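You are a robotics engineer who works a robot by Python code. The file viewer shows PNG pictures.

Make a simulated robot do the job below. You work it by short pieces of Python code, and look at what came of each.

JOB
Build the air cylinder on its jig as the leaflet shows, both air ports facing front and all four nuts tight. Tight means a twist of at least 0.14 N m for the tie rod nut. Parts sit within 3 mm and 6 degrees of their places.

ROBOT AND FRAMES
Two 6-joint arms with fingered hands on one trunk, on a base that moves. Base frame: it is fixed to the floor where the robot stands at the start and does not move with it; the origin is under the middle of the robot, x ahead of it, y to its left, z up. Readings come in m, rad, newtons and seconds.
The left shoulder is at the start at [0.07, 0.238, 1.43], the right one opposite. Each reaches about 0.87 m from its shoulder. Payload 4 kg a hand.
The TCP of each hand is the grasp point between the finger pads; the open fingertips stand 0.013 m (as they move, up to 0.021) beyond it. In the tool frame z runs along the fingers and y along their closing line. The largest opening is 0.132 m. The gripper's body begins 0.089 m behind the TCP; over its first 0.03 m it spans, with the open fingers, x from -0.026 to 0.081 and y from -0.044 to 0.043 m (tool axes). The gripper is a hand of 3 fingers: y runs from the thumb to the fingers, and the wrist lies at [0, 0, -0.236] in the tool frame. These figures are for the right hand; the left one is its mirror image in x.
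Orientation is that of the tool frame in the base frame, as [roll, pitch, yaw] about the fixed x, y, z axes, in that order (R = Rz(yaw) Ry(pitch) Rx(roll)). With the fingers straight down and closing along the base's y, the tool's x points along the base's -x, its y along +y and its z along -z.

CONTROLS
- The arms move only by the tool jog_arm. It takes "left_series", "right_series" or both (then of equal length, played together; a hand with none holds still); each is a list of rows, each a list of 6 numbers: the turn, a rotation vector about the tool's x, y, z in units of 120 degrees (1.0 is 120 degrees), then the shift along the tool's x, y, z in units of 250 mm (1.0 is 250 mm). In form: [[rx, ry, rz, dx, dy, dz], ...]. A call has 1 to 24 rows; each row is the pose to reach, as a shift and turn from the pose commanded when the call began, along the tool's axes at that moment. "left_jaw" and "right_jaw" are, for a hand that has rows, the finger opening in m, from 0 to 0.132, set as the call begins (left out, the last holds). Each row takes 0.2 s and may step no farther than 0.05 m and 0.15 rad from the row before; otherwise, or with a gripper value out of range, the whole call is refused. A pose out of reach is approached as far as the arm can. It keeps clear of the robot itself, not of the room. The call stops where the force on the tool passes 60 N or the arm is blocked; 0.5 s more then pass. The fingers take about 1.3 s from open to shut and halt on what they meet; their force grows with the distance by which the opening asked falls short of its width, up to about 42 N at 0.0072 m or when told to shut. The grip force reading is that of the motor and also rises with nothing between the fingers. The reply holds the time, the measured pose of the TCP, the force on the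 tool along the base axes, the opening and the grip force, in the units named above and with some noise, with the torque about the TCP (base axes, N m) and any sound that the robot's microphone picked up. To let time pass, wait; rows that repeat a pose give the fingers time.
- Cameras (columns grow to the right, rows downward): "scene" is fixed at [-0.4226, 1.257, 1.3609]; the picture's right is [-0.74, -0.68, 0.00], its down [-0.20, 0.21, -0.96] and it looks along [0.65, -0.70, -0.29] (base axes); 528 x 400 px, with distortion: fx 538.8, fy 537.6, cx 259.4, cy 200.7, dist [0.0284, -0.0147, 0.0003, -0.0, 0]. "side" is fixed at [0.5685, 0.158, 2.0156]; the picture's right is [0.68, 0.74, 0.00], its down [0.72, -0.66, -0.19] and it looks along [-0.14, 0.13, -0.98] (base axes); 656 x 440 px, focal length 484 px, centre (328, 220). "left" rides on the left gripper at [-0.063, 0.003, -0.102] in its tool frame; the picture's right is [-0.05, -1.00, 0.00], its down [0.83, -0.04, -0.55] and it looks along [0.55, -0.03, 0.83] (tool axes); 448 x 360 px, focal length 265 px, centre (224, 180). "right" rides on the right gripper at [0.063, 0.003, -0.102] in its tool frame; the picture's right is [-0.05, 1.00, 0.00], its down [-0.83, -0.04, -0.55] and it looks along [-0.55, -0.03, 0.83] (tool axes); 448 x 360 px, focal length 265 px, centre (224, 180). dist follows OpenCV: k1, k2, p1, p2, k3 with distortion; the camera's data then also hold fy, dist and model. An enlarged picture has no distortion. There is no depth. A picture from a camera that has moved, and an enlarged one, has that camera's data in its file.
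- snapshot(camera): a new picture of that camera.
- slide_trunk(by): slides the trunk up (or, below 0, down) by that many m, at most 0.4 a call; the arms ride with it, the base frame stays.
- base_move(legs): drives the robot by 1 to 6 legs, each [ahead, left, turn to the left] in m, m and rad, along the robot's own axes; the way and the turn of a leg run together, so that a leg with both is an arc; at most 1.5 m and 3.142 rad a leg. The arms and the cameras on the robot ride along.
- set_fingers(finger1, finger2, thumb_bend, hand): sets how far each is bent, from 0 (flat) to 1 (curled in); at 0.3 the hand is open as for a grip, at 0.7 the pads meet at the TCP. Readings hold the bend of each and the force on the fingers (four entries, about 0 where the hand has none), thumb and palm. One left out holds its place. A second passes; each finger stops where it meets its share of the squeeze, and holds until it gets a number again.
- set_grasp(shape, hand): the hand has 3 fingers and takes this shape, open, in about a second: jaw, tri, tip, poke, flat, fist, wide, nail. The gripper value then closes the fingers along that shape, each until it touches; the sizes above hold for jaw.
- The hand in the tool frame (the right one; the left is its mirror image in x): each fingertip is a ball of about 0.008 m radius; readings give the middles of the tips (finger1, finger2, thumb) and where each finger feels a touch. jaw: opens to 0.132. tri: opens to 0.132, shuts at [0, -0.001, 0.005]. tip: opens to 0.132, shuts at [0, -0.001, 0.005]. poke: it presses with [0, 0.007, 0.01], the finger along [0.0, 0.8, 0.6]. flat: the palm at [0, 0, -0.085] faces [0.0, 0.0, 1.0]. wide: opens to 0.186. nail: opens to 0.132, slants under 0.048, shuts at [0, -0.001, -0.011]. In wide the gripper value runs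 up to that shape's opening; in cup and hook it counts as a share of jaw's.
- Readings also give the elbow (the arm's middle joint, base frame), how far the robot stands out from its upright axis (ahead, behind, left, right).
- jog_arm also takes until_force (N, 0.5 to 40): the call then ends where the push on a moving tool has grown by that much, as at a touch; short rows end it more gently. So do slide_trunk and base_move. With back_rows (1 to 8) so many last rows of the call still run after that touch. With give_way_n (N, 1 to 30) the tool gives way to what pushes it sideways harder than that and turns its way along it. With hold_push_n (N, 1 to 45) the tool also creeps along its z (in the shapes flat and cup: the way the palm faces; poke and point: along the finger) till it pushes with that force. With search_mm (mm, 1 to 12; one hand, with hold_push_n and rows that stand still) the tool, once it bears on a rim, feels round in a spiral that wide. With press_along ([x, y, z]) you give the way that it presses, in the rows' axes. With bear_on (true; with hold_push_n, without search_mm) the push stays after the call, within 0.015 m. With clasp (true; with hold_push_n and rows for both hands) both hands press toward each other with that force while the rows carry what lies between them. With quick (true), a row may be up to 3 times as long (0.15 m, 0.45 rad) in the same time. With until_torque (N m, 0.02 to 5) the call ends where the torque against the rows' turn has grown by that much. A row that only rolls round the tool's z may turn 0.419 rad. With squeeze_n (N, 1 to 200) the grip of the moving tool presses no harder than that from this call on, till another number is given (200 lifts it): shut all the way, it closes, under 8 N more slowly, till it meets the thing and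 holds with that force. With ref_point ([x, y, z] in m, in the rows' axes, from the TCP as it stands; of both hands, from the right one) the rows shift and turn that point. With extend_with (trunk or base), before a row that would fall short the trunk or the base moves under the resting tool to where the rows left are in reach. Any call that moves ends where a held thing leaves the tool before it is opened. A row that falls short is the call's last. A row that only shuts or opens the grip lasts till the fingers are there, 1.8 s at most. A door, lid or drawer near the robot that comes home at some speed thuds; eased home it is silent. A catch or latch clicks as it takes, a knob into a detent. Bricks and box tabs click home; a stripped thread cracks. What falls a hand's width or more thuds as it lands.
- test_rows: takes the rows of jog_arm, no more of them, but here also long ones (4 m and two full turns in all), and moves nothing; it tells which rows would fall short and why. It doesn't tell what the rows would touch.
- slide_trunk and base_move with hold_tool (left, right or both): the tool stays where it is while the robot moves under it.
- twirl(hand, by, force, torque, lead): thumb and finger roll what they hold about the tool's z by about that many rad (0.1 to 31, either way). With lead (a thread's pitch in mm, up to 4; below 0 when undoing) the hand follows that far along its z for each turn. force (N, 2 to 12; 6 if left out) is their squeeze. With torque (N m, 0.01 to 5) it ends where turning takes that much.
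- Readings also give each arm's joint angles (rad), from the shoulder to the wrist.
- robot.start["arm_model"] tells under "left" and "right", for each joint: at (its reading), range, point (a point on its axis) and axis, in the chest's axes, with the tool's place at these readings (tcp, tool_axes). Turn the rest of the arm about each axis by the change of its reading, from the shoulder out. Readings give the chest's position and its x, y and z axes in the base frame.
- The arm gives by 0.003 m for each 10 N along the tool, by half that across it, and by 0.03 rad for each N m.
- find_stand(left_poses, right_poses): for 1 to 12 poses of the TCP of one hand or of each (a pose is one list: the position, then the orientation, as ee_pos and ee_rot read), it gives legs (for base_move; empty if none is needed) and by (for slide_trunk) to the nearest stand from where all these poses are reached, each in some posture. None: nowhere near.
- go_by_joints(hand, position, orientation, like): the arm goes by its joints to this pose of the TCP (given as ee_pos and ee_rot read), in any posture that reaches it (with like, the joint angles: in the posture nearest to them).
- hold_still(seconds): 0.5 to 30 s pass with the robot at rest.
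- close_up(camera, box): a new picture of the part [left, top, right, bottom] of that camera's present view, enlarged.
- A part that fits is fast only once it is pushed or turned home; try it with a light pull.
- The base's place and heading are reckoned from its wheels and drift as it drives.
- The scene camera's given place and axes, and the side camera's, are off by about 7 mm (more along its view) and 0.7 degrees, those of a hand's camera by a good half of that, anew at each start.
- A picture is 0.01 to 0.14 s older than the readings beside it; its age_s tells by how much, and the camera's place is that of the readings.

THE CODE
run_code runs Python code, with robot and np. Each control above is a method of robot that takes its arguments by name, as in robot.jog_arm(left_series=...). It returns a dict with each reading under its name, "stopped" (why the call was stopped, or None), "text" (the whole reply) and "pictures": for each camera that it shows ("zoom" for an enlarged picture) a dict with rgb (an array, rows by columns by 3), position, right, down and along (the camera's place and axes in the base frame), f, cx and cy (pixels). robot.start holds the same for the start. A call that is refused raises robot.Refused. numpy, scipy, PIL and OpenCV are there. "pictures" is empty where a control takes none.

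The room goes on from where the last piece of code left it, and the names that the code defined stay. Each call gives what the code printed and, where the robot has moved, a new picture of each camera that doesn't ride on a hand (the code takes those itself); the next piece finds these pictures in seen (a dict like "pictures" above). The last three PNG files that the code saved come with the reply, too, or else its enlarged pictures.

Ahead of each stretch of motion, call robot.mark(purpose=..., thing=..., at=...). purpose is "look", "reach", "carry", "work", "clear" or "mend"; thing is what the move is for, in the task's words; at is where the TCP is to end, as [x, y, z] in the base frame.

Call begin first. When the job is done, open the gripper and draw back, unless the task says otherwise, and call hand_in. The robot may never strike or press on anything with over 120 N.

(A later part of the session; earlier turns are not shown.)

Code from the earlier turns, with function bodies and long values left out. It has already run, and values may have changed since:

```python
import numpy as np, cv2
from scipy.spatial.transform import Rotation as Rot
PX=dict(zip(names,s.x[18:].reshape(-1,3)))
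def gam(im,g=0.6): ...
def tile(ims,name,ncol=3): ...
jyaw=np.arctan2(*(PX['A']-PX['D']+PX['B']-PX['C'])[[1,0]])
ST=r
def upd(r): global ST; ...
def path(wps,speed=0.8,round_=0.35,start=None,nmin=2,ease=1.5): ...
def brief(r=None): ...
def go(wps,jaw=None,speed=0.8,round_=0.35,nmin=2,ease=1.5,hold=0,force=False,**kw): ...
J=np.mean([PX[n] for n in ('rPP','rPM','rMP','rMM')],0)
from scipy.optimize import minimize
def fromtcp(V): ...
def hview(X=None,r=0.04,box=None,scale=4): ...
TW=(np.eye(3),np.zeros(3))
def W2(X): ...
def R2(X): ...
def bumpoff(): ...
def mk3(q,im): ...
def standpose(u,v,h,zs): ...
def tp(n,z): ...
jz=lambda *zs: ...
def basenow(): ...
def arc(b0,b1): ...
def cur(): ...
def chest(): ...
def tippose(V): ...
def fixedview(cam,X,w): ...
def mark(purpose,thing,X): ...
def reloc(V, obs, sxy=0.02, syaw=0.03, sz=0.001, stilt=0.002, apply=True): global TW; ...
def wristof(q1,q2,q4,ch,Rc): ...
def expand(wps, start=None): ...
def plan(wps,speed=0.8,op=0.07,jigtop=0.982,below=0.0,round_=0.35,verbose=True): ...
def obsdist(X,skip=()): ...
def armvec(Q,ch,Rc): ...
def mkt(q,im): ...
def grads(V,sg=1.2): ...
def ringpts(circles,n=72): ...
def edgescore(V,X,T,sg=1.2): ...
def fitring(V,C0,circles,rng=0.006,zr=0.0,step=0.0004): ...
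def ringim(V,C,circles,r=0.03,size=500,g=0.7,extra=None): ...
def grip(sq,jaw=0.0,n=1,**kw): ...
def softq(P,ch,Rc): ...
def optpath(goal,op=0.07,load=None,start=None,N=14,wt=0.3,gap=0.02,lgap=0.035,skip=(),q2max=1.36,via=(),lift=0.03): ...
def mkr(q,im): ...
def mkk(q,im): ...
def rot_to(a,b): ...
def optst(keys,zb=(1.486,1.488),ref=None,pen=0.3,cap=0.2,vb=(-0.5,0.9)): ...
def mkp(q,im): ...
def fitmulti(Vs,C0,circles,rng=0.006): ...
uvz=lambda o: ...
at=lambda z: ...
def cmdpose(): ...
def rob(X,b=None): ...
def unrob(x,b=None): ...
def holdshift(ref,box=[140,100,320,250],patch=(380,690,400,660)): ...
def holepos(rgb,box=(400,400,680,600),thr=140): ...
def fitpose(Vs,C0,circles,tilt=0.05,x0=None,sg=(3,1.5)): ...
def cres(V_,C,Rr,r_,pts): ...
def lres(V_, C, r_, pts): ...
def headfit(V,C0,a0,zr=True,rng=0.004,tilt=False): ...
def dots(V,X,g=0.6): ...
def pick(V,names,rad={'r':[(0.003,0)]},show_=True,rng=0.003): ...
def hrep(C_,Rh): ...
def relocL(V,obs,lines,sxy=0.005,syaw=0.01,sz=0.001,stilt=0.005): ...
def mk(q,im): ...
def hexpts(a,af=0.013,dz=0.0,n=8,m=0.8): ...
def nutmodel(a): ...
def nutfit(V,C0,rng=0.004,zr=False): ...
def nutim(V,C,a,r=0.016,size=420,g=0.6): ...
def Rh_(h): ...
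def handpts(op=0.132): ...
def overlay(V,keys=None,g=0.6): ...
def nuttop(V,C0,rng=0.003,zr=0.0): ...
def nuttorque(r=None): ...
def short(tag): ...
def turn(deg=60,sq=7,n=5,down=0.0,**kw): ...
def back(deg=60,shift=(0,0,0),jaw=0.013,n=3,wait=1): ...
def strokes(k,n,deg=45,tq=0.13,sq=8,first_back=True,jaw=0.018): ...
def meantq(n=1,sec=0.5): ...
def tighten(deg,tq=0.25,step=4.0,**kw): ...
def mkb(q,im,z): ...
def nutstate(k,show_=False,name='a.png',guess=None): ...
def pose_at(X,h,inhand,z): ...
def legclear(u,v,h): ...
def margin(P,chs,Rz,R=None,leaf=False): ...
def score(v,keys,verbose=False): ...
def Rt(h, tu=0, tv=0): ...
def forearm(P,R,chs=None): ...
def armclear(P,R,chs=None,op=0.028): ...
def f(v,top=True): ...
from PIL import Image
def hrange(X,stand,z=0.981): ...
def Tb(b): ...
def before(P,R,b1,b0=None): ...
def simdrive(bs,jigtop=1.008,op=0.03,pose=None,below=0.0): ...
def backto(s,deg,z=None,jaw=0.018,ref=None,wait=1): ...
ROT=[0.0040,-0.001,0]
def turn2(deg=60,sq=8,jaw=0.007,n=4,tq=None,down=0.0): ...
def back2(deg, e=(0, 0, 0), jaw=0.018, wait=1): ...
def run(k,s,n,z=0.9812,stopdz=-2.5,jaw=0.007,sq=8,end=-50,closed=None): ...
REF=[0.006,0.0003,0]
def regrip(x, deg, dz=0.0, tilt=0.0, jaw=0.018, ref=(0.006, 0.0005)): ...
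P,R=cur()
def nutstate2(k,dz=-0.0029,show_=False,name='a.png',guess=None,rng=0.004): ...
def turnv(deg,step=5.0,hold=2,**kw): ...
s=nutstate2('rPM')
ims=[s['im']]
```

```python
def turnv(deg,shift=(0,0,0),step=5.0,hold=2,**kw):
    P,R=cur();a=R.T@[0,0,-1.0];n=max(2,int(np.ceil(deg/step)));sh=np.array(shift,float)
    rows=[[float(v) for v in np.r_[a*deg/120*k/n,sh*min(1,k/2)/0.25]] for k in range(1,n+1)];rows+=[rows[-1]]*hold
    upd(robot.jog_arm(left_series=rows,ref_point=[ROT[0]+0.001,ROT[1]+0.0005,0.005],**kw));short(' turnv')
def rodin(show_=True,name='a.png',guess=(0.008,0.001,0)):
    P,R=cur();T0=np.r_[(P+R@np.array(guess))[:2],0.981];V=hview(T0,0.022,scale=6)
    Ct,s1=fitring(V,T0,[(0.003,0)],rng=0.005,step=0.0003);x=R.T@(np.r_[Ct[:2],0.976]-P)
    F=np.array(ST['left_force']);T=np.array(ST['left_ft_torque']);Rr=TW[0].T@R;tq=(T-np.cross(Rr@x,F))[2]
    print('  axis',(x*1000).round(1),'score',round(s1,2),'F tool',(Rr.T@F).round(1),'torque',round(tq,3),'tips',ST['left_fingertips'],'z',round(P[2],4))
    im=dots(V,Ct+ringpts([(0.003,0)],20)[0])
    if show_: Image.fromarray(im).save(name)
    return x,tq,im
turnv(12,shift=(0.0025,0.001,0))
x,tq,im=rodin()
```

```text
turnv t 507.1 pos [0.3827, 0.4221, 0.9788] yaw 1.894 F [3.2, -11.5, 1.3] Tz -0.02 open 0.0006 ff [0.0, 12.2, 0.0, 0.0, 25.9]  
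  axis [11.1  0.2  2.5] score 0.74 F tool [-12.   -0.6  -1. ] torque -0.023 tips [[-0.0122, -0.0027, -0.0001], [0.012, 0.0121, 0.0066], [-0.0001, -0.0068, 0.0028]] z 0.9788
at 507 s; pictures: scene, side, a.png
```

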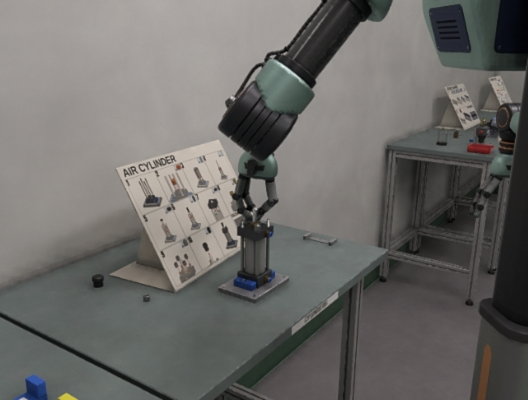

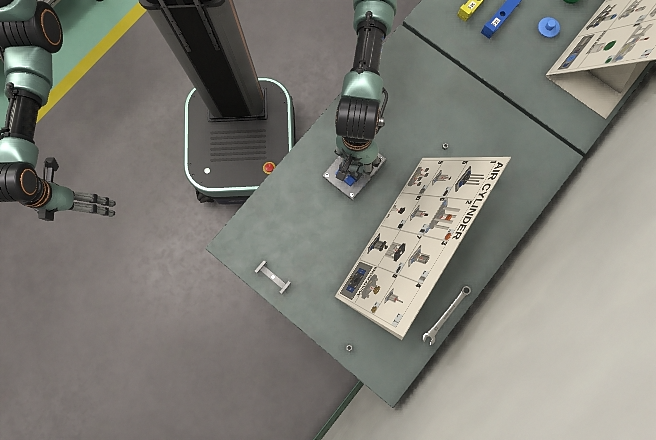

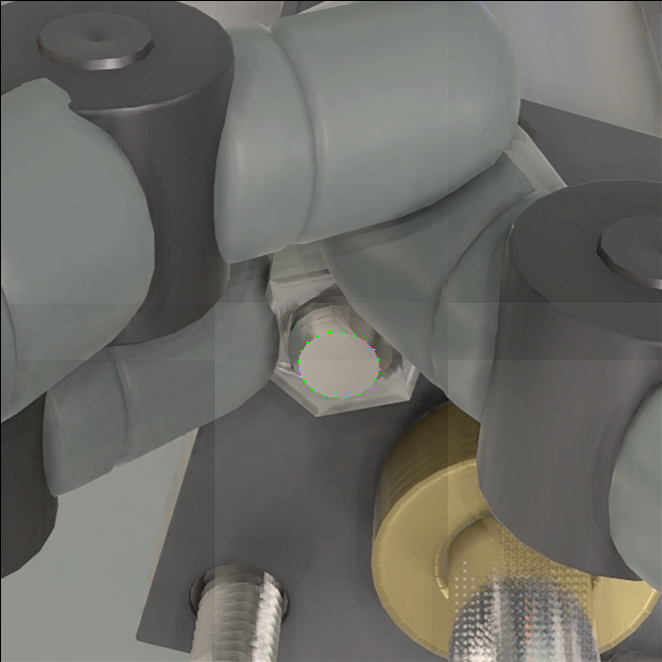

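```python
z=robot.close_up(camera='scene',box=[165,235,215,290])['pictures']['zoom']['rgb']
Image.fromarray(gam(z,0.8)).resize((900,int(900*z.shape[0]/z.shape[1]))).save('a.png')
def handclear(P,R,op):
    h=handpts(op);X=h[:,:3]@R.T+P;rj=np.linalg.norm(X[:,:2]-J[:2],axis=1)
    rod=np.hypot(np.maximum(rj-0.006,0),np.maximum(X[:,2]-1.008,0))-h[:,3]
    bush=np.hypot(np.maximum(rj-0.0124,0),np.maximum(X[:,2]-0.9755,0))-h[:,3]
    oth=[(np.hypot(np.maximum(np.linalg.norm(X[:,:2]-PX[k][:2],axis=1)-0.0075,0),np.maximum(X[:,2]-0.981,0))-h[:,3]).min() for k in ('rMM','rMP','rPP','rPM')]
    return np.round([rod.min(),bush.min(),*oth],4)
for ph_ in range(150,260,10):
    print(ph_,handclear(*pose_at(PX['rPM'],-45+ph_,(-0.005,0),0.9805),0.018),handclear(*pose_at(PX['rPM'],-45+ph_,(-0.006,0),0.9805),0.009)[:2])
print([k for k in ST.keys()])
```

```text
150 [ 0.0037 -0.0027 -0.0001  0.0274  0.027   0.0022] [ 0.0046 -0.0018]
160 [0.007  0.0006 0.0007 0.0314 0.0263 0.0022] [0.0069 0.0005]
170 [0.0103 0.0039 0.0032 0.0345 0.0231 0.0022] [0.0093 0.0029]
180 [0.0135 0.0071 0.0068 0.0377 0.0187 0.0022] [0.0118 0.0054]
190 [0.0166 0.0102 0.0111 0.041  0.0142 0.0022] [0.0143 0.0079]
200 [0.0187 0.0123 0.0141 0.0436 0.0099 0.0022] [0.0167 0.0103]
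210 [0.0159 0.0095 0.0172 0.0397 0.0059 0.0022] [0.0167 0.0103]
220 [0.0128 0.0064 0.0205 0.035  0.0026 0.0022] [0.0139 0.0079]
230 [0.0095 0.0033 0.0238 0.0295 0.0006 0.0022] [0.0097 0.0055]
240 [0.0051 0.0001 0.027  0.0243 0.0004 0.0022] [0.005 0.003]
250 [ 0.0003 -0.003   0.0262  0.0196  0.0019  0.0022] [0.0002 0.0005]
['stopped', 'text', 'clock', 'left_ee_pos', 'left_ee_rot', 'left_force', 'left_mean force', 'left_ft_torque', 'left_opening', 'left_grasp_force', 'left_shape', 'left_bend', 'left_finger forces', 'left_fingertips', 'left_touch', 'left_joint angles', 'left_elbow', 'right_ee_pos', 'right_ee_rot', 'right_force', 'right_mean force', 'right_ft_torque', 'right_opening', 'right_grasp_force', 'right_shape', 'right_bend', 'right_finger forces', 'right_fingertips', 'right_joint angles', 'right_elbow', "left joints allow a turn about the tool's z of", 'trunk travel left (down, up)', 'robot x, y, heading', 'stands out', 'chest position', 'chest axes', 'pictures']
at 507 s; pictures: a.png
```

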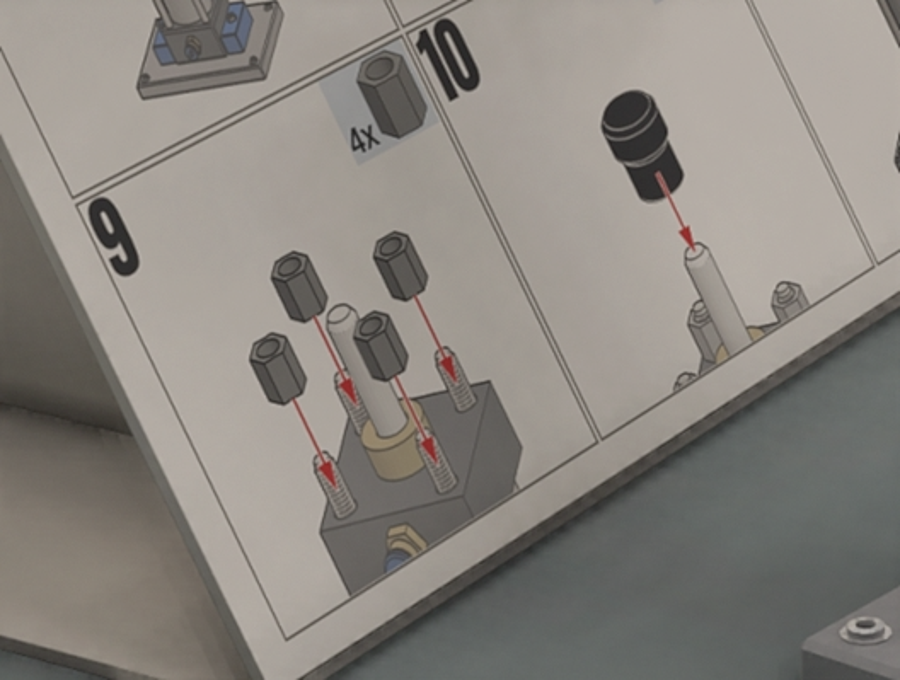

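```python
print(ST['left_touch'],ST['left_bend'])
mark('mend','second nut: grip it anew for tightening',np.r_[PX['rPM'][:2],0.981])
upd(robot.jog_arm(left_series=[[0,0,0,-0.003/0.25,-0.001/0.25,0]]*2,left_jaw=0.019,squeeze_n=10));short('open')
s=nutstate2('rPM',show_=True,guess=[0.007,0,0]);Cn=s['C'].copy();print(Cn-PX['rPM'])
```

```text
[None, [0.0131, 0.0073, 0.005], [0.0023, -0.003, 0.0027]] [0.75, 0.68, 0.71]
open t 508.1 pos [0.381, 0.4261, 0.9794] yaw 1.893 F [0.3, -0.6, 1.7] Tz -0.019 open 0.0194 ff [0.0, 0.0, 0.1, 0.0, 1.0]  
  axis in tool mm [5.6 0.2 3.3] dz -2.83 hex phase 21.1 abs 59.3 phi -34.2 score 0.76
[ 0.00043115 -0.00089481 -0.00010406]
at 508 s; pictures: scene, side, a.png
```

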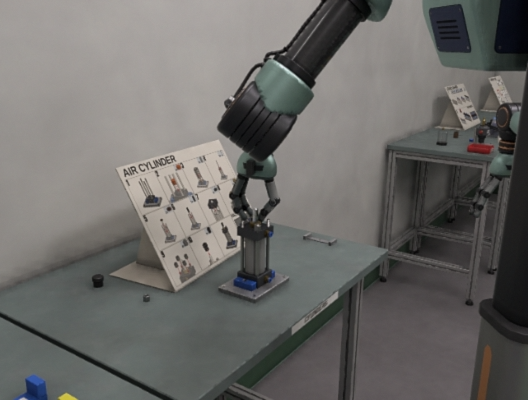

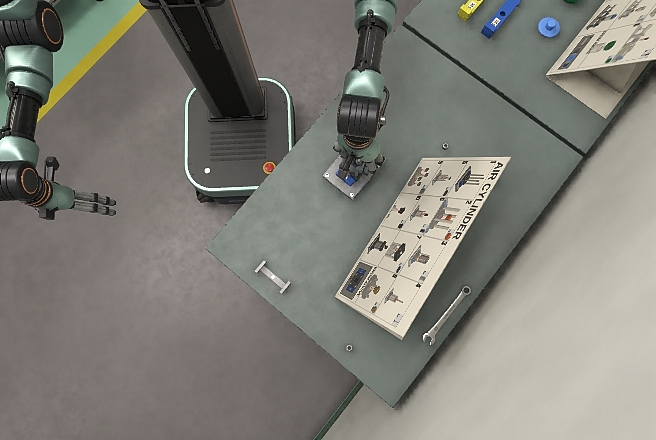

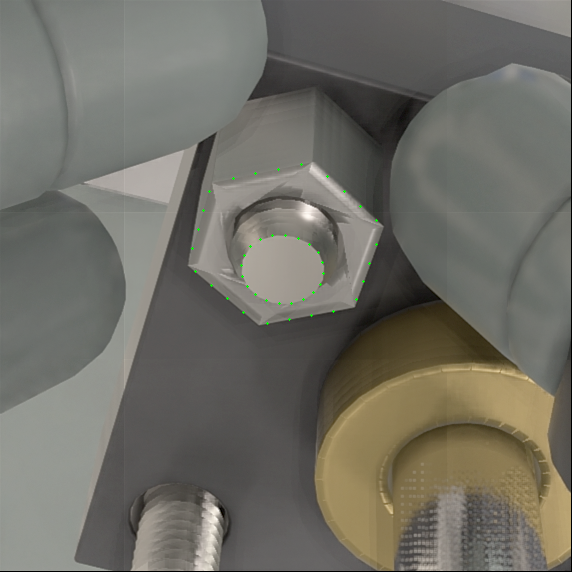

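```python
P,R=cur();hm=-189
Pg,Rg=pose_at(Cn,hm,(-0.0045,0.0),0.999)
out=(Cn-J)*[1,1,0];out/=np.linalg.norm(out)
wps=[(P+[0,0,0.03],Rh_(-80)),(np.r_[Cn[:2],1.032]+out*0.008,Rh_(-105)),(np.r_[Cn[:2],1.032]+out*0.008,Rh_(-160)),(Pg+[0,0,0.012],Rg),(Pg,Rg)]
pp=path(wps,0.85,0.25);print(np.array([handclear(*p_,0.019)[:2] for p_ in pp]).T)
r=go(wps,speed=0.85,round_=0.25)
REF=[-0.006,0.0,0]
s=nutstate2('rPM',show_=True,guess=[-0.0045,0,0]);Pc,Rc_=cmdpose()
```

```text
[[0.016  0.0147 0.0137 0.0145 0.0168 0.017  0.0161 0.0155 0.0151 0.015  0.0152 0.0156 0.0163 0.0156 0.0134 0.0123 0.0126 0.0138 0.014 ]
 [0.0125 0.0276 0.0325 0.0376 0.0427 0.0441 0.0438 0.0437 0.0436 0.0435 0.0436 0.0437 0.0439 0.0422 0.0379 0.0337 0.0297 0.0226 0.016 ]]
t 512.9 stop None pos [0.385, 0.4328, 0.9982] rot [-3.14, -0.002, -0.028] F [-0.2, 0.0, 0.8] T [0.02, -0.02, 0.02] open 0.0198 grip 0.0
   ff [0.0, 0.0, 0.0, 0.0, 0.0, 0.0] tips [[-0.0126, 0.0165, 0.0053], [0.012, 0.0183, 0.0048], [0.0, -0.0189, 0.0034]] q [-0.218, 0.761, 0.0, 1.888, 0.737, -1.588, -0.677] chest [-0.1564, 0.3549, 1.4847]
   >> left joints allow a turn about the tool's z of: [2.269, -3.665]
  axis in tool mm [-5.   1.1 22.2] dz -2.88 hex phase 5.8 abs 59.9 phi -144.3 score 0.73
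cmd-meas mm [-0.4 -0.9  1.6] mrad [-1.4 -0.8 -1.6] rms 0.82
at 513 s; pictures: scene, side, a.png
```

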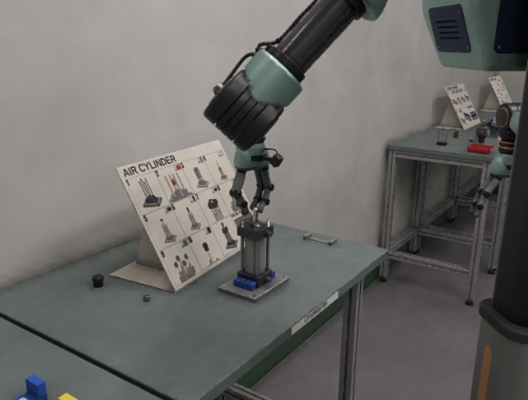

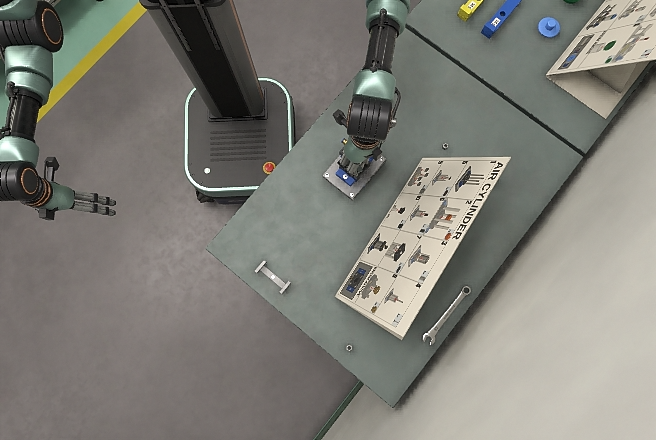

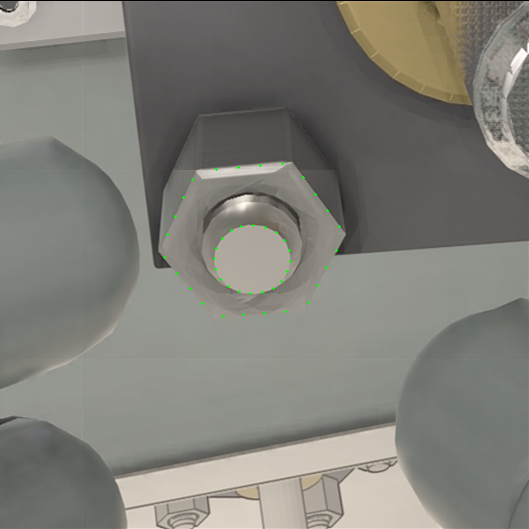

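```python
Pg,Rg=pose_at(s['C'],hm,(-0.0045,0.0),0.9803)
r=go([(Pg,Rg)],speed=0.12,until_force=2.5)
s=nutstate2('rPM',show_=True,guess=[-0.0045,0,0]);Pc,Rc_=cmdpose();print(ST['left_touch'],ST['left_bend'])
```

```text
t 514.2 stop None pos [0.3839, 0.431, 0.9832] rot [-3.138, -0.002, -0.028] F [-0.4, 0.9, 0.0] T [0.0, 0.02, 0.01] open 0.0198 grip 0.1
   ff [0.0, 0.0, 0.1, 0.0, 0.1, 0.1] tips [[-0.0126, 0.0165, 0.0053], [0.012, 0.0183, 0.0048], [0.0, -0.0189, 0.0034]] q [-0.215, 0.714, 0.0, 1.854, 0.693, -1.574, -0.71] chest [-0.1565, 0.3548, 1.4847]
   >> left joints allow a turn about the tool's z of: [2.269, -3.665]
  axis in tool mm [-3.6  0.1  7.2] dz -3.14 hex phase 5.3 abs 59.4 phi -144.3 score 0.71
cmd-meas mm [ 0.3 -0.2 -1.4] mrad [-5.   1.5 -3.9] rms 0.87
Traceback (most recent call last):
  File "code226", line 3, in <module>
    s=nutstate2('rPM',show_=True,guess=[-0.0045,0,0]);Pc,Rc_=cmdpose();print(ST['left_touch'],ST['left_bend'])
                                                                             ~~^^^^^^^^^^^^^^
KeyError: 'left_touch'
at 514 s; pictures: scene, side, a.png
```

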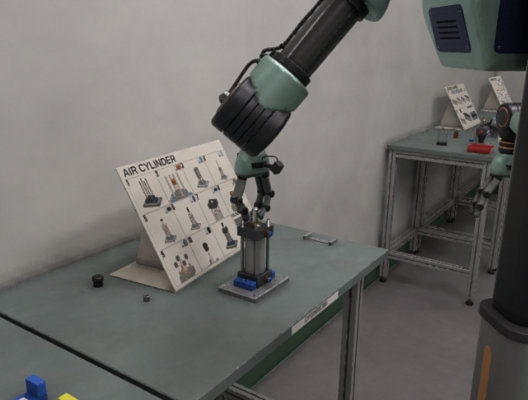

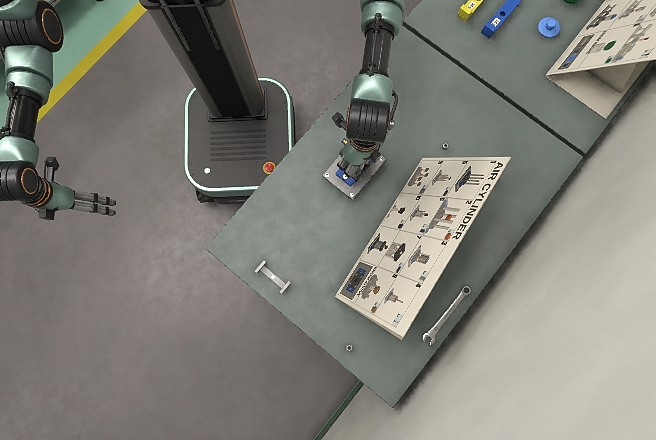

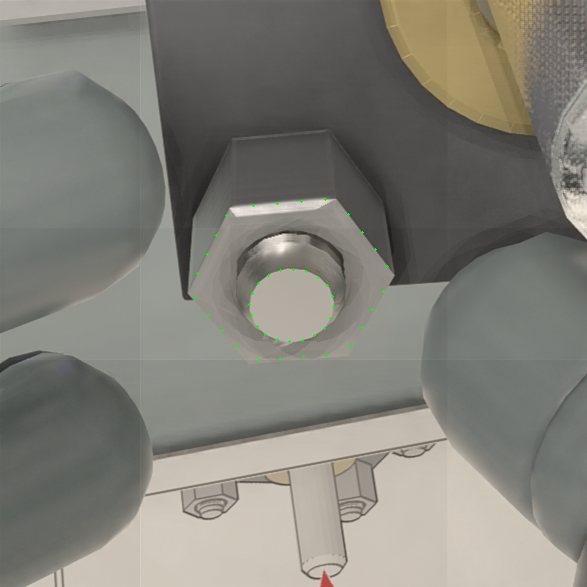

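```python
mark('work','second nut: tighten it',np.r_[PX['rPM'][:2],0.980])
upd(robot.jog_arm(left_series=[[0,0,0,0.0005/0.25,0,0.0015/0.25],[0,0,0,0.0009/0.25,0,0.003/0.25]]));short('down')
x,tq,im0=rodin(guess=(-0.0045,0,0))
if np.abs(ST['left_force']).max()<4 and abs(x[0]+0.0045)<0.0015:
    upd(robot.jog_arm(left_series=[[0,0,0,0,0.001/0.25,0]]*3,left_jaw=0.002,squeeze_n=24));short('grip')
    x,tq,im=rodin(guess=(-0.0055,0,0));print(ST.get('left_touch'),ST['left_bend']);tile([im0,im],'a.png')
```

```text
down t 514.9 pos [0.3854, 0.4314, 0.9775] yaw -0.028 F [-0.6, 1.5, 2.0] Tz 0.019 open 0.0198 ff [0.0, 0.0, 0.0, 0.0, 1.1]  
  axis [-6.2 -0.6  1.5] score 0.94 F tool [-0.6 -1.5 -2. ] torque 0.019 tips [[-0.0126, 0.0165, 0.0053], [0.012, 0.0183, 0.0048], [0.0, -0.0189, 0.0034]] z 0.9775
at 515 s; pictures: scene, side, a.png
```

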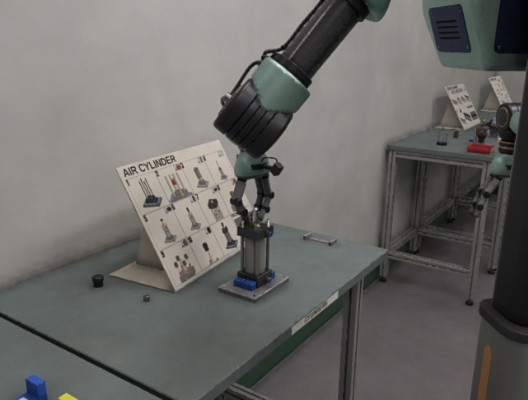

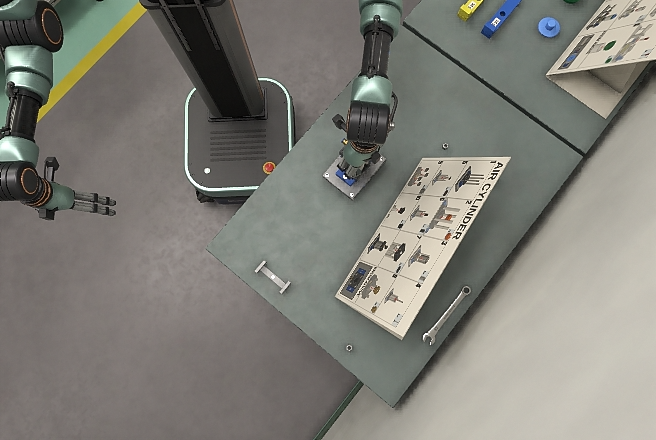

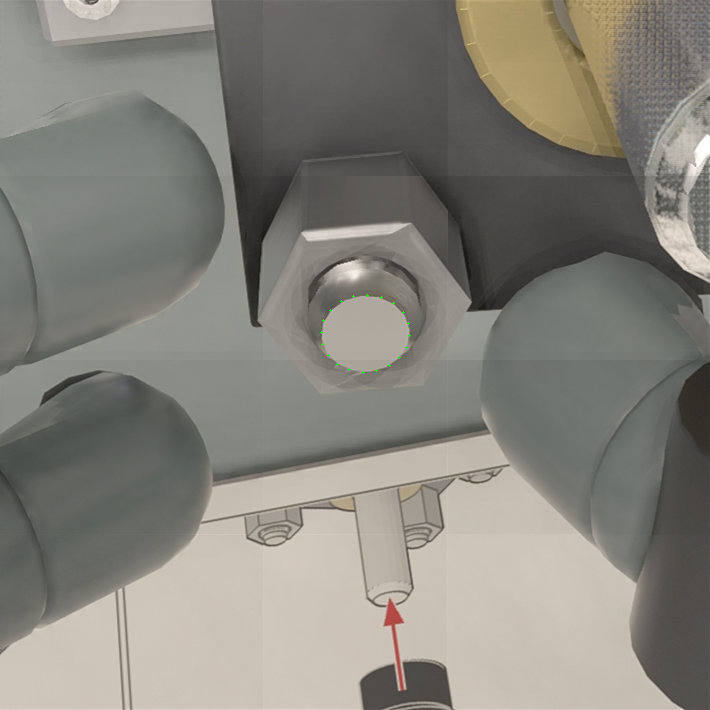

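```python
upd(robot.jog_arm(left_series=[[0,0,0,-0.0006/0.25,0.0003/0.25,-0.0003/0.25]]+[[0,0,0,-0.0015/0.25,0.0012/0.25,-0.0005/0.25]]*3,left_jaw=0.002,squeeze_n=24));short('grip')
x,tq,im=rodin(guess=(-0.0055,0,0));print(ST.get('left_touch'),ST['left_bend'])
```

```text
grip t 516.8 pos [0.3854, 0.4334, 0.9787] yaw -0.026 F [2.0, 2.8, 1.9] Tz 0.067 open 0.0052 ff [16.0, 0.0, 0.0, 0.0, 20.7]  
  axis [-4.6  0.7  2.7] score 0.94 F tool [ 1.9 -2.9 -1.9] torque 0.062 tips [[-0.0125, 0.0102, 0.0054], [0.0116, -0.0038, -0.0006], [-0.0001, -0.0111, 0.003]] z 0.9787
[[-0.0098, 0.005, 0.0065], None, [-0.0006, -0.0062, 0.0029]] [0.69, 0.76, 0.68]
at 517 s; pictures: scene, side, a.png
```

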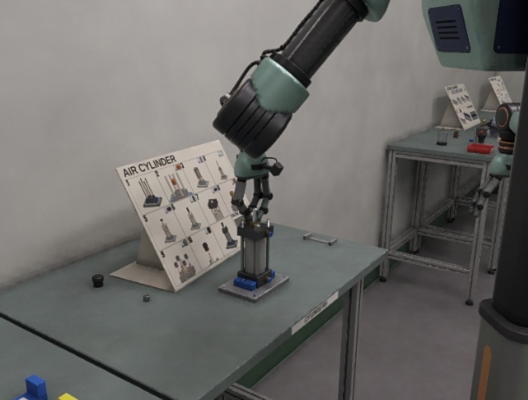

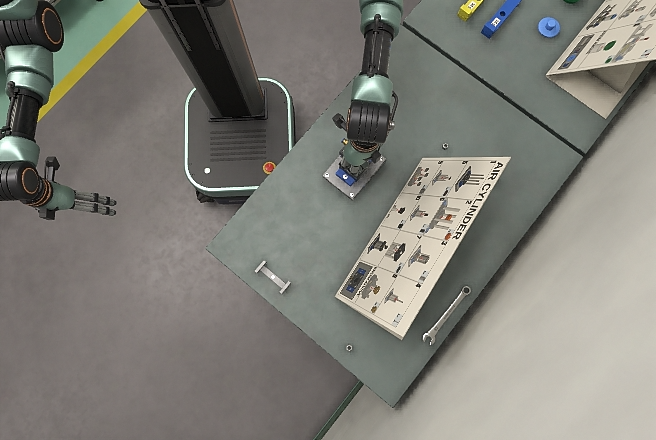

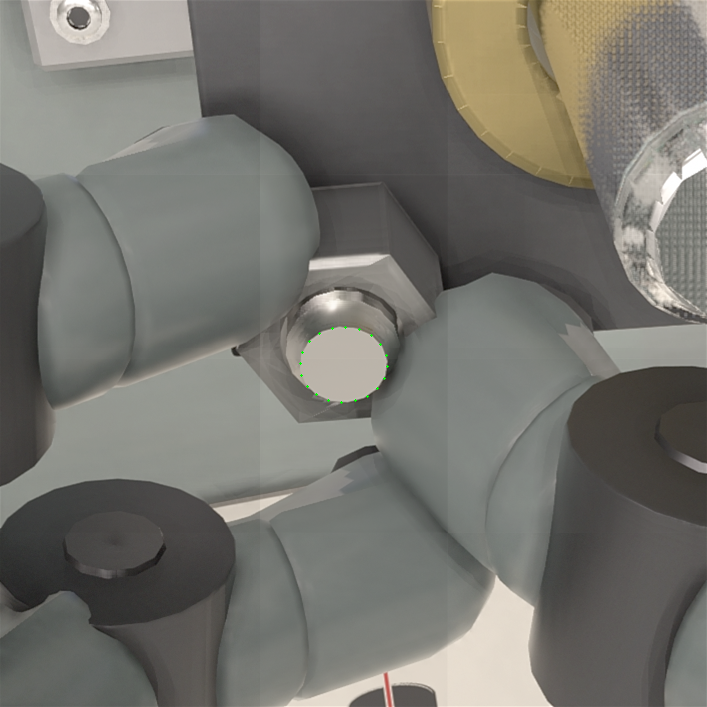

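```python
ROT=[-0.006,0.0003,0]
def turnv(deg,shift=(0,0,0),step=4.0,hold=3,**kw):
    P,R=cur();a=R.T@[0,0,-1.0];n=max(2,int(np.ceil(deg/step)));sh=np.array(shift,float)
    rows=[[float(v) for v in np.r_[a*deg/120*k/n,sh*min(1,k/2)/0.25]] for k in range(1,n+1)];rows+=[rows[-1]]*hold
    upd(robot.jog_arm(left_series=rows,ref_point=[ROT[0],ROT[1],0.005],**kw));short(' turnv')
turnv(16)
x,tq,im=rodin(guess=(-0.0055,0,0));print(ST.get('left_touch'),ST['left_bend'],ST['left_mean force'],ST['left_ft_torque'])
s=nutstate2('rPM',guess=x*[1,1,0],rng=0.001);tile([im,s['im']],'a.png')
```

```text
turnv t 518.3 pos [0.385, 0.4303, 0.9796] yaw -0.308 F [1.6, 6.3, -0.3] Tz 0.129 open 0.0051 ff [14.9, 0.0, 0.0, 0.0, 22.2]  
  axis [-4.3  0.4  3.6] score 0.98 F tool [-0.4 -6.5  0.3] torque 0.118 tips [[-0.0125, 0.0102, 0.0054], [0.0116, -0.0038, -0.0006], [-0.0001, -0.0111, 0.003]] z 0.9796
[[-0.01, 0.006, 0.006], None, [-0.0012, -0.0054, 0.0026]] [0.69, 0.76, 0.68] [1.73, 6.6, 0.26] [-0.02, 0.04, 0.09]
  axis in tool mm [-4.4  0.4  3.6] dz -2.97 hex phase 11.5 abs 49.6 phi -160.3 score 0.74
at 518 s; pictures: scene, side, a.png
```

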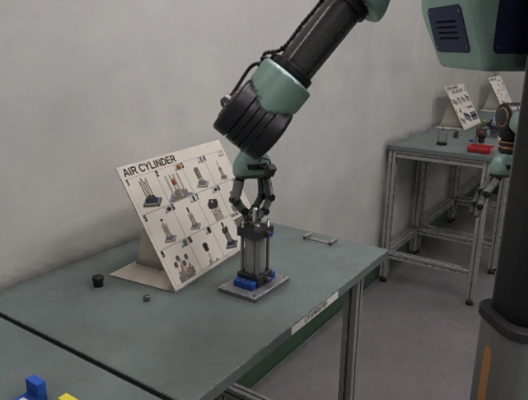

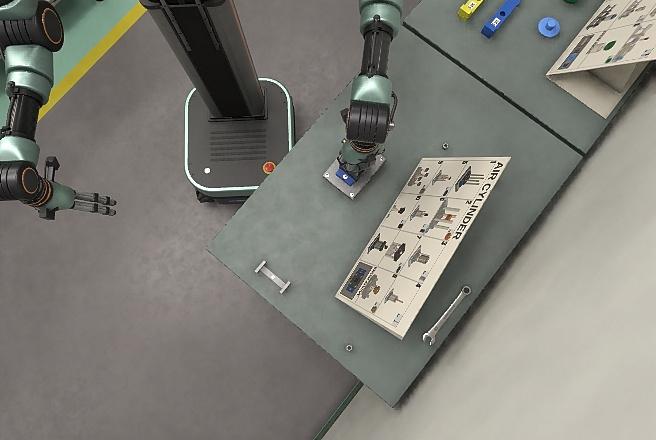

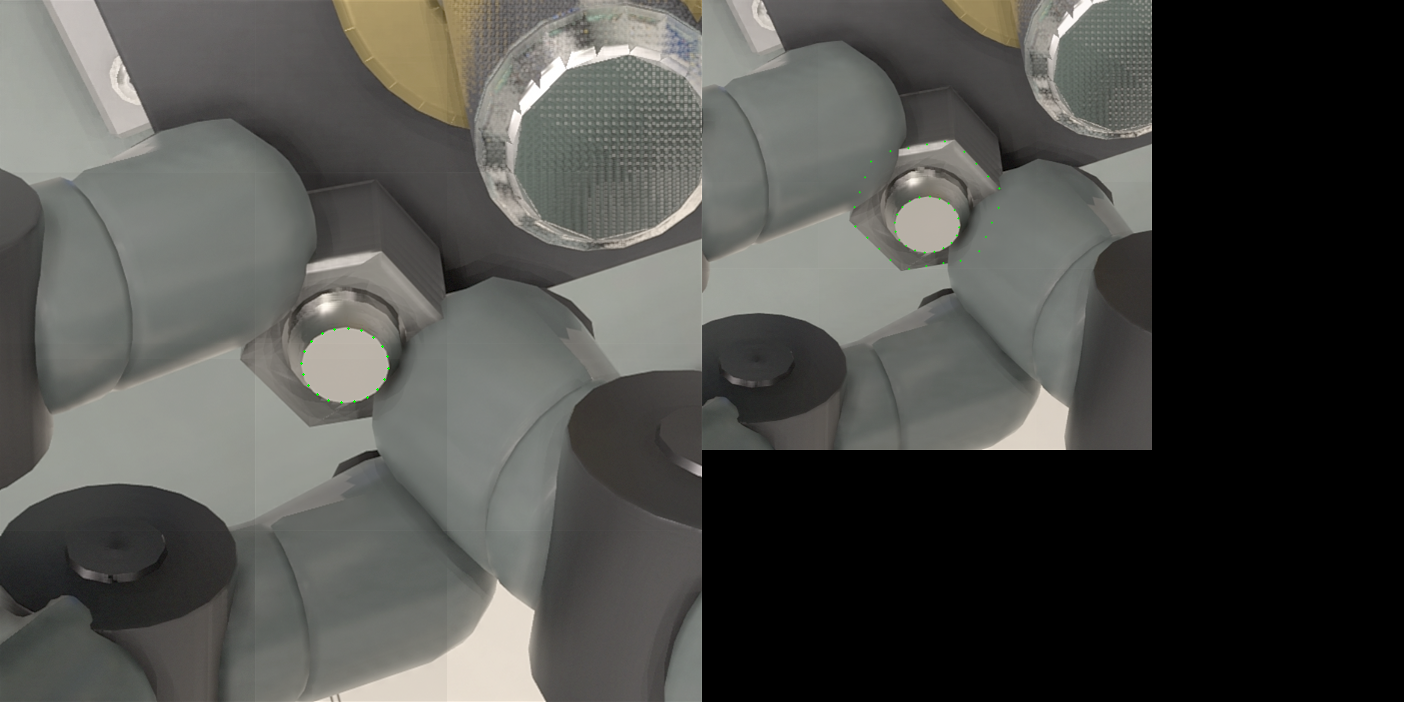

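```python
turnv(22,shift=(0,0.0008,0.0003),squeeze_n=32,left_jaw=0.002)
x,tq,im=rodin(guess=(-0.0055,0,0));print(ST.get('left_touch'),ST['left_bend'],ST['left_mean force'],ST['left_ft_torque'])
s=nutstate2('rPM',guess=x*[1,1,0],rng=0.001);tile([im,s['im']],'a.png')
```

```text
turnv t 520.2 pos [0.385, 0.4275, 0.9794] yaw -0.686 F [2.9, 7.5, 3.0] Tz 0.276 open 0.0046 ff [21.6, 0.0, 0.0, 0.1, 29.3]  
  axis [-5.   0.2  3.4] score 0.99 F tool [-2.5 -7.7 -3. ] torque 0.268 tips [[-0.0125, 0.0102, 0.0054], [0.0118, -0.0062, -0.0016], [-0.0001, -0.0111, 0.003]] z 0.9794
[[-0.0115, 0.0059, 0.0059], None, [-0.0004, -0.0054, 0.0034]] [0.69, 0.77, 0.68] [2.02, 6.91, 2.24] [-0.03, 0.08, 0.23]
  axis in tool mm [-5.   0.2  3.4] dz -3.0 hex phase 16.1 abs 32.5 phi 178.0 score 0.75
at 520 s; pictures: scene, side, a.png
```

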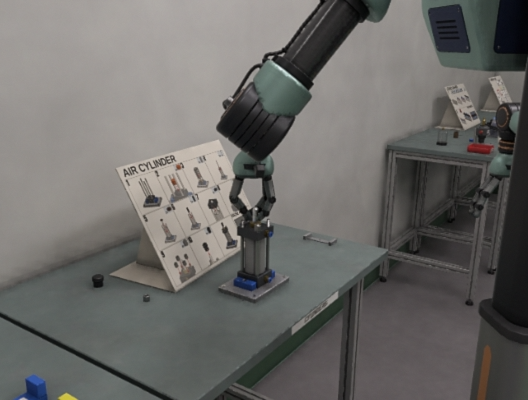

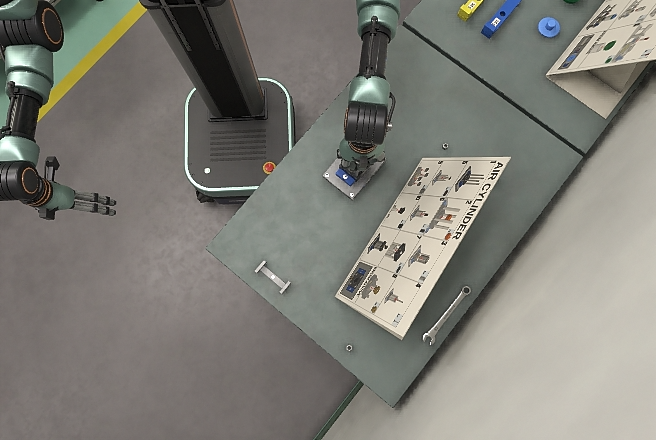

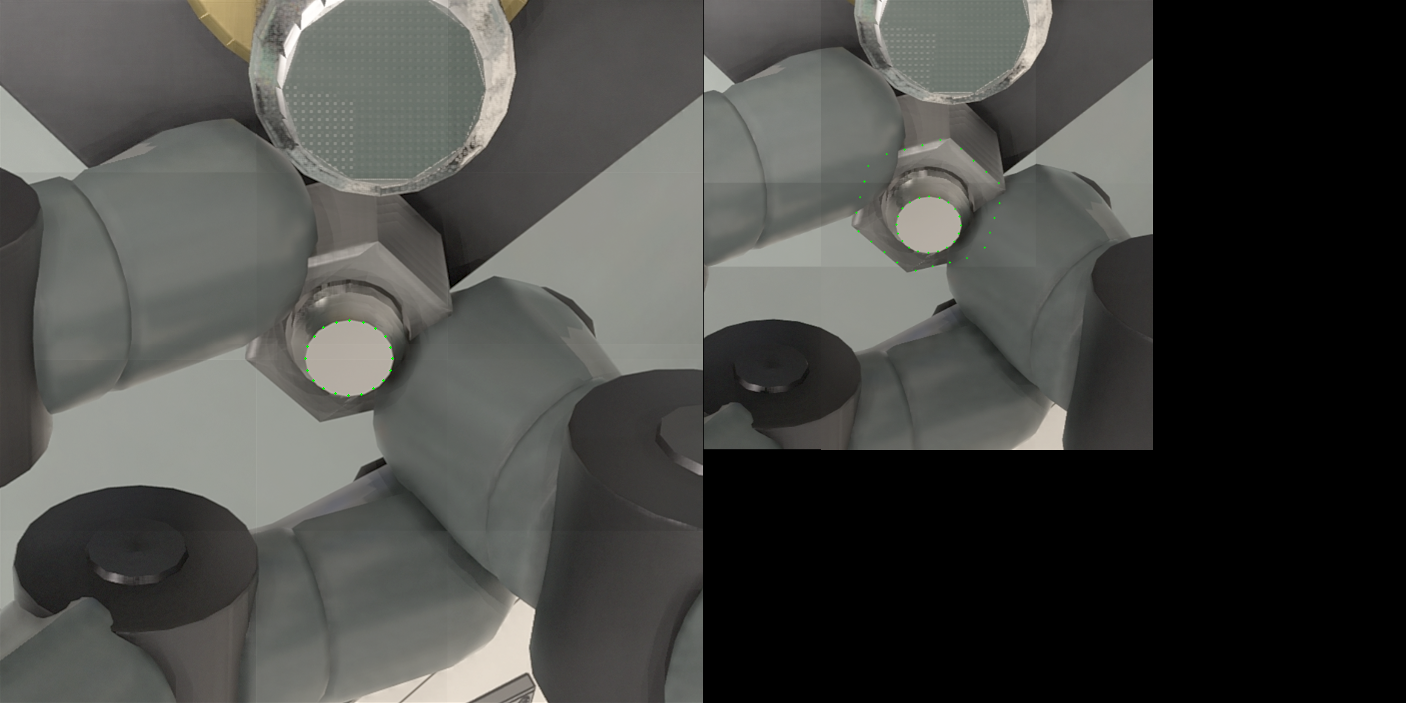

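```python
def tqat(x):
    F=np.array(ST['left_force']);T=np.array(ST['left_ft_torque']);Rr=Rot.from_euler('xyz',ST['left_ee_rot']).as_matrix();return float((T-np.cross(Rr@x,F))[2])
o=[]
for i in range(2):
    upd(robot.hold_still(seconds=0.5));o.append(tqat(x));print(ST['left_force'],ST['left_ft_torque'],ST['left_finger forces'],ST.get('heard'))
print(np.round(o,3))
s=nutstate2('rPM',guess=x*[1,1,0],rng=0.001)
```

```text
[2.1, 6.5, 3.0] [0.0, 0.08, 0.14] [21.6, 0.0, 0.0, 0.1, 29.2, 0.0] None
[1.9, 6.9, 2.3] [-0.01, 0.03, 0.15] [21.5, 0.0, 0.1, 0.0, 29.3, 0.0] None
[0.172 0.183]
  axis in tool mm [-5.   0.2  3.4] dz -2.97 hex phase 14.9 abs 31.3 phi 178.0 score 0.75
at 521 s; pictures: scene, side, 2894_zoom.png, 2895_zoom.png, 2896_zoom.png
```

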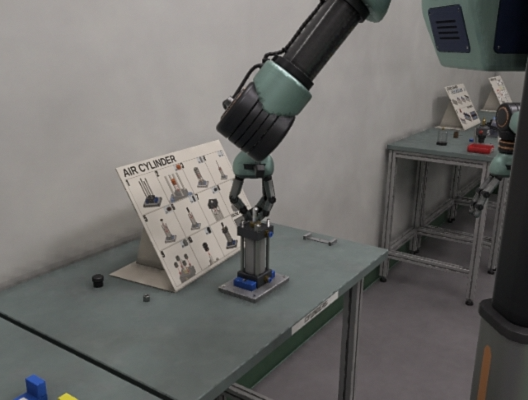

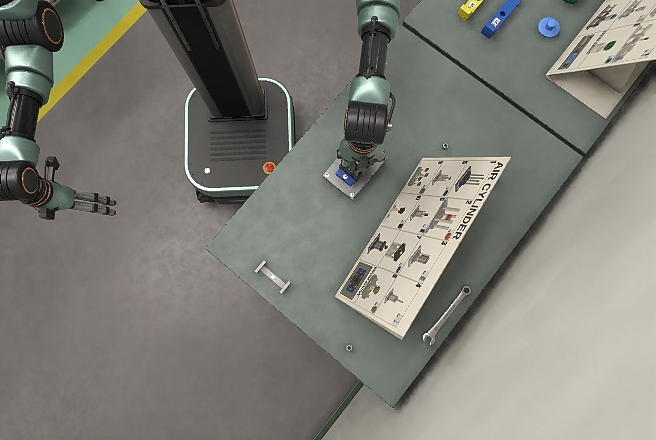

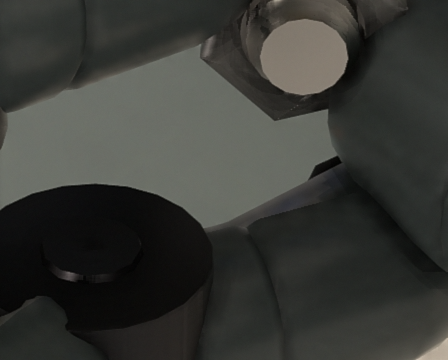

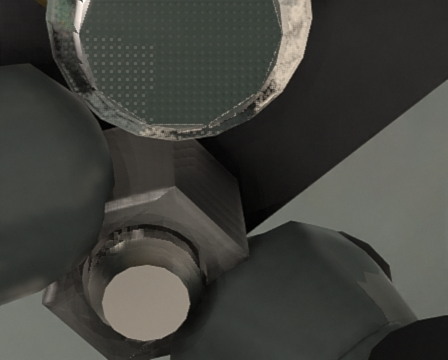

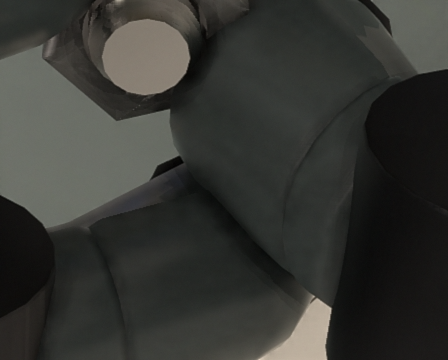

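```python
turnv(8,hold=3)
x,tq,im=rodin(guess=(-0.0055,0,0));print(ST.get('left_touch'),ST['left_mean force'],ST['left_ft_torque'])
s=nutstate2('rPM',guess=x*[1,1,0],rng=0.001);tile([im,s['im']],'a.png')
upd(robot.hold_still(seconds=0.5));print(tqat(x),ST.get('heard'))
```

```text
turnv t 522.7 pos [0.3788, 0.4203, 0.9811] yaw -0.833 F [-6.9, -7.6, 2.2] Tz 0.049 open 0.0 ff [11.9, 0.1, 0.0, 0.0, 0.0]  
  axis [-2.  -3.8  5.1] score 0.34 F tool [ 1.  10.2 -2.2] torque 0.093 tips [[-0.0129, 0.0012, 0.0015], [0.0118, -0.0041, -0.0011], [-0.0003, 0.0024, -0.0026]] z 0.9811
[[-0.0089, -0.002, 0.0035], None, None] [-1.75, -4.88, 0.27] [0.0, 0.07, 0.11]
  axis in tool mm [-2.2 -3.6  5.1] dz -3.09 hex phase 11.6 abs 19.5 phi 169.6 score 0.22
0.08324999445490205 None
at 523 s; pictures: scene, side, a.png
```

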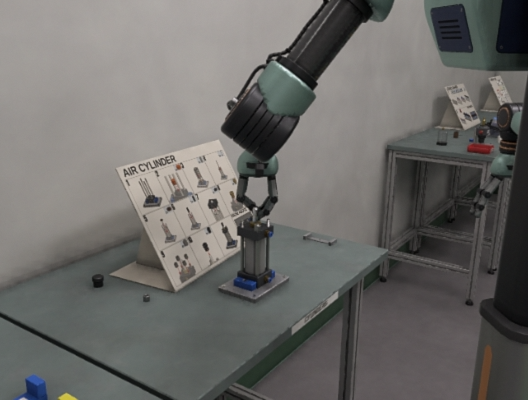

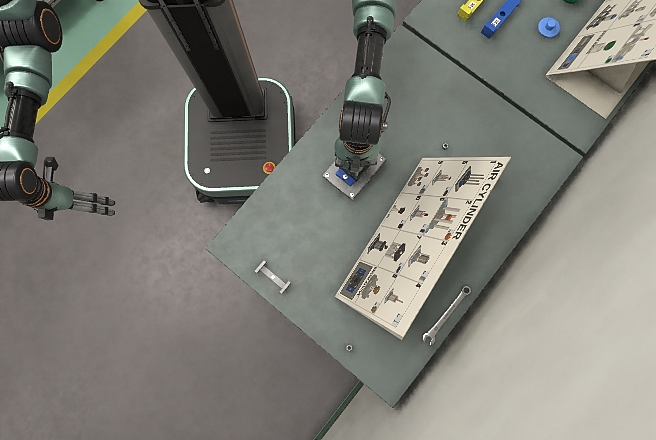

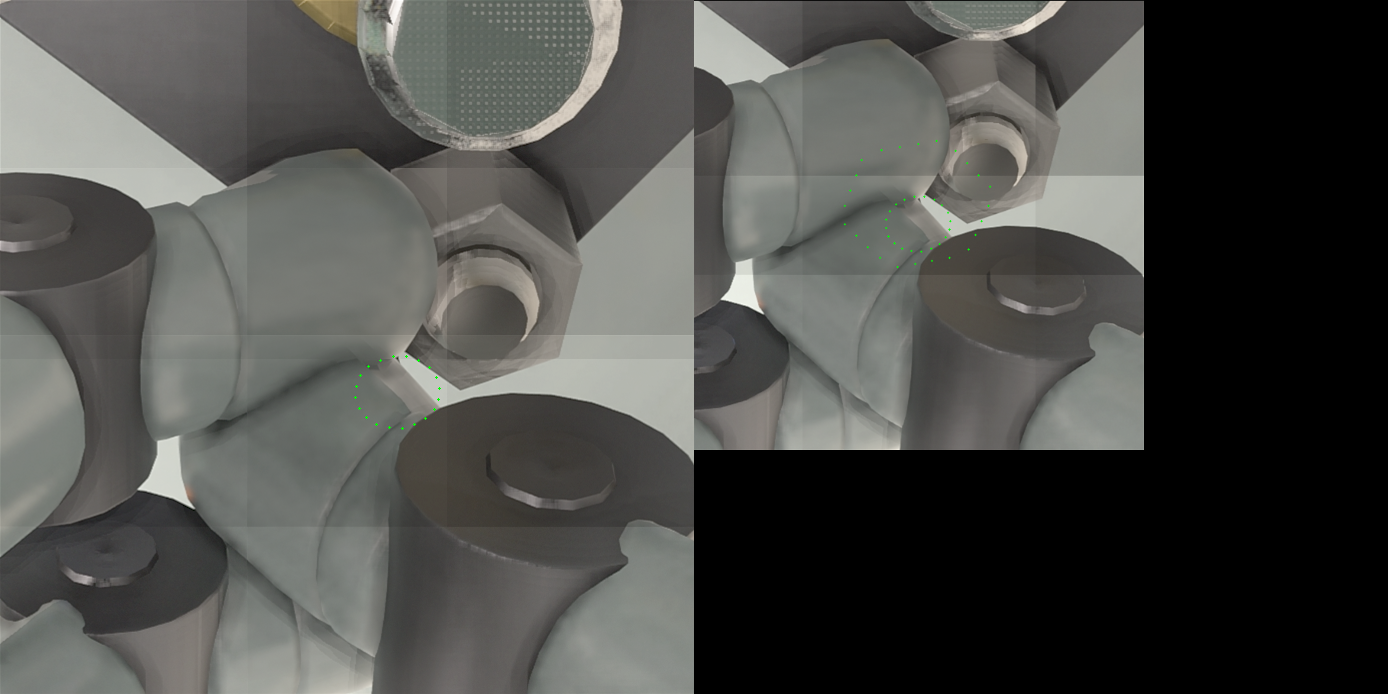

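```python
brief();Pc,Rc_=cmdpose();P,R=cur()
s=nutstate2('rPM',show_=True,guess=[-0.0075,-0.009,0])
print('cmd in tool',(R.T@(Pc-P)*1000).round(1))
```

```text
t 523.2 stop None pos [0.3788, 0.4203, 0.981] rot [3.139, -0.004, -0.831] F [-6.6, -7.0, 1.4] T [0.01, 0.05, 0.1] open 0.0 grip 31.9
   ff [11.9, 0.0, 0.0, 0.0, 0.1, 0.0] tips [[-0.0129, 0.0012, 0.0015], [0.0118, -0.0041, -0.0011], [-0.0003, 0.0024, -0.0026]] q [-0.197, 0.667, 0.0, 1.854, 0.654, -1.592, -1.522] chest [-0.1578, 0.3523, 1.485]
cmd-meas mm [ 2.7  4.4 -2.1] mrad [ 4.6 -0.6 -3.9] rms 0.82
  axis in tool mm [-8.1 -9.3  4.9] dz -2.97 hex phase 22.5 abs 30.6 phi 169.7 score 0.72
cmd in tool [-1.3 -5.   2.1]
at 523 s; pictures: scene, side, a.png
```

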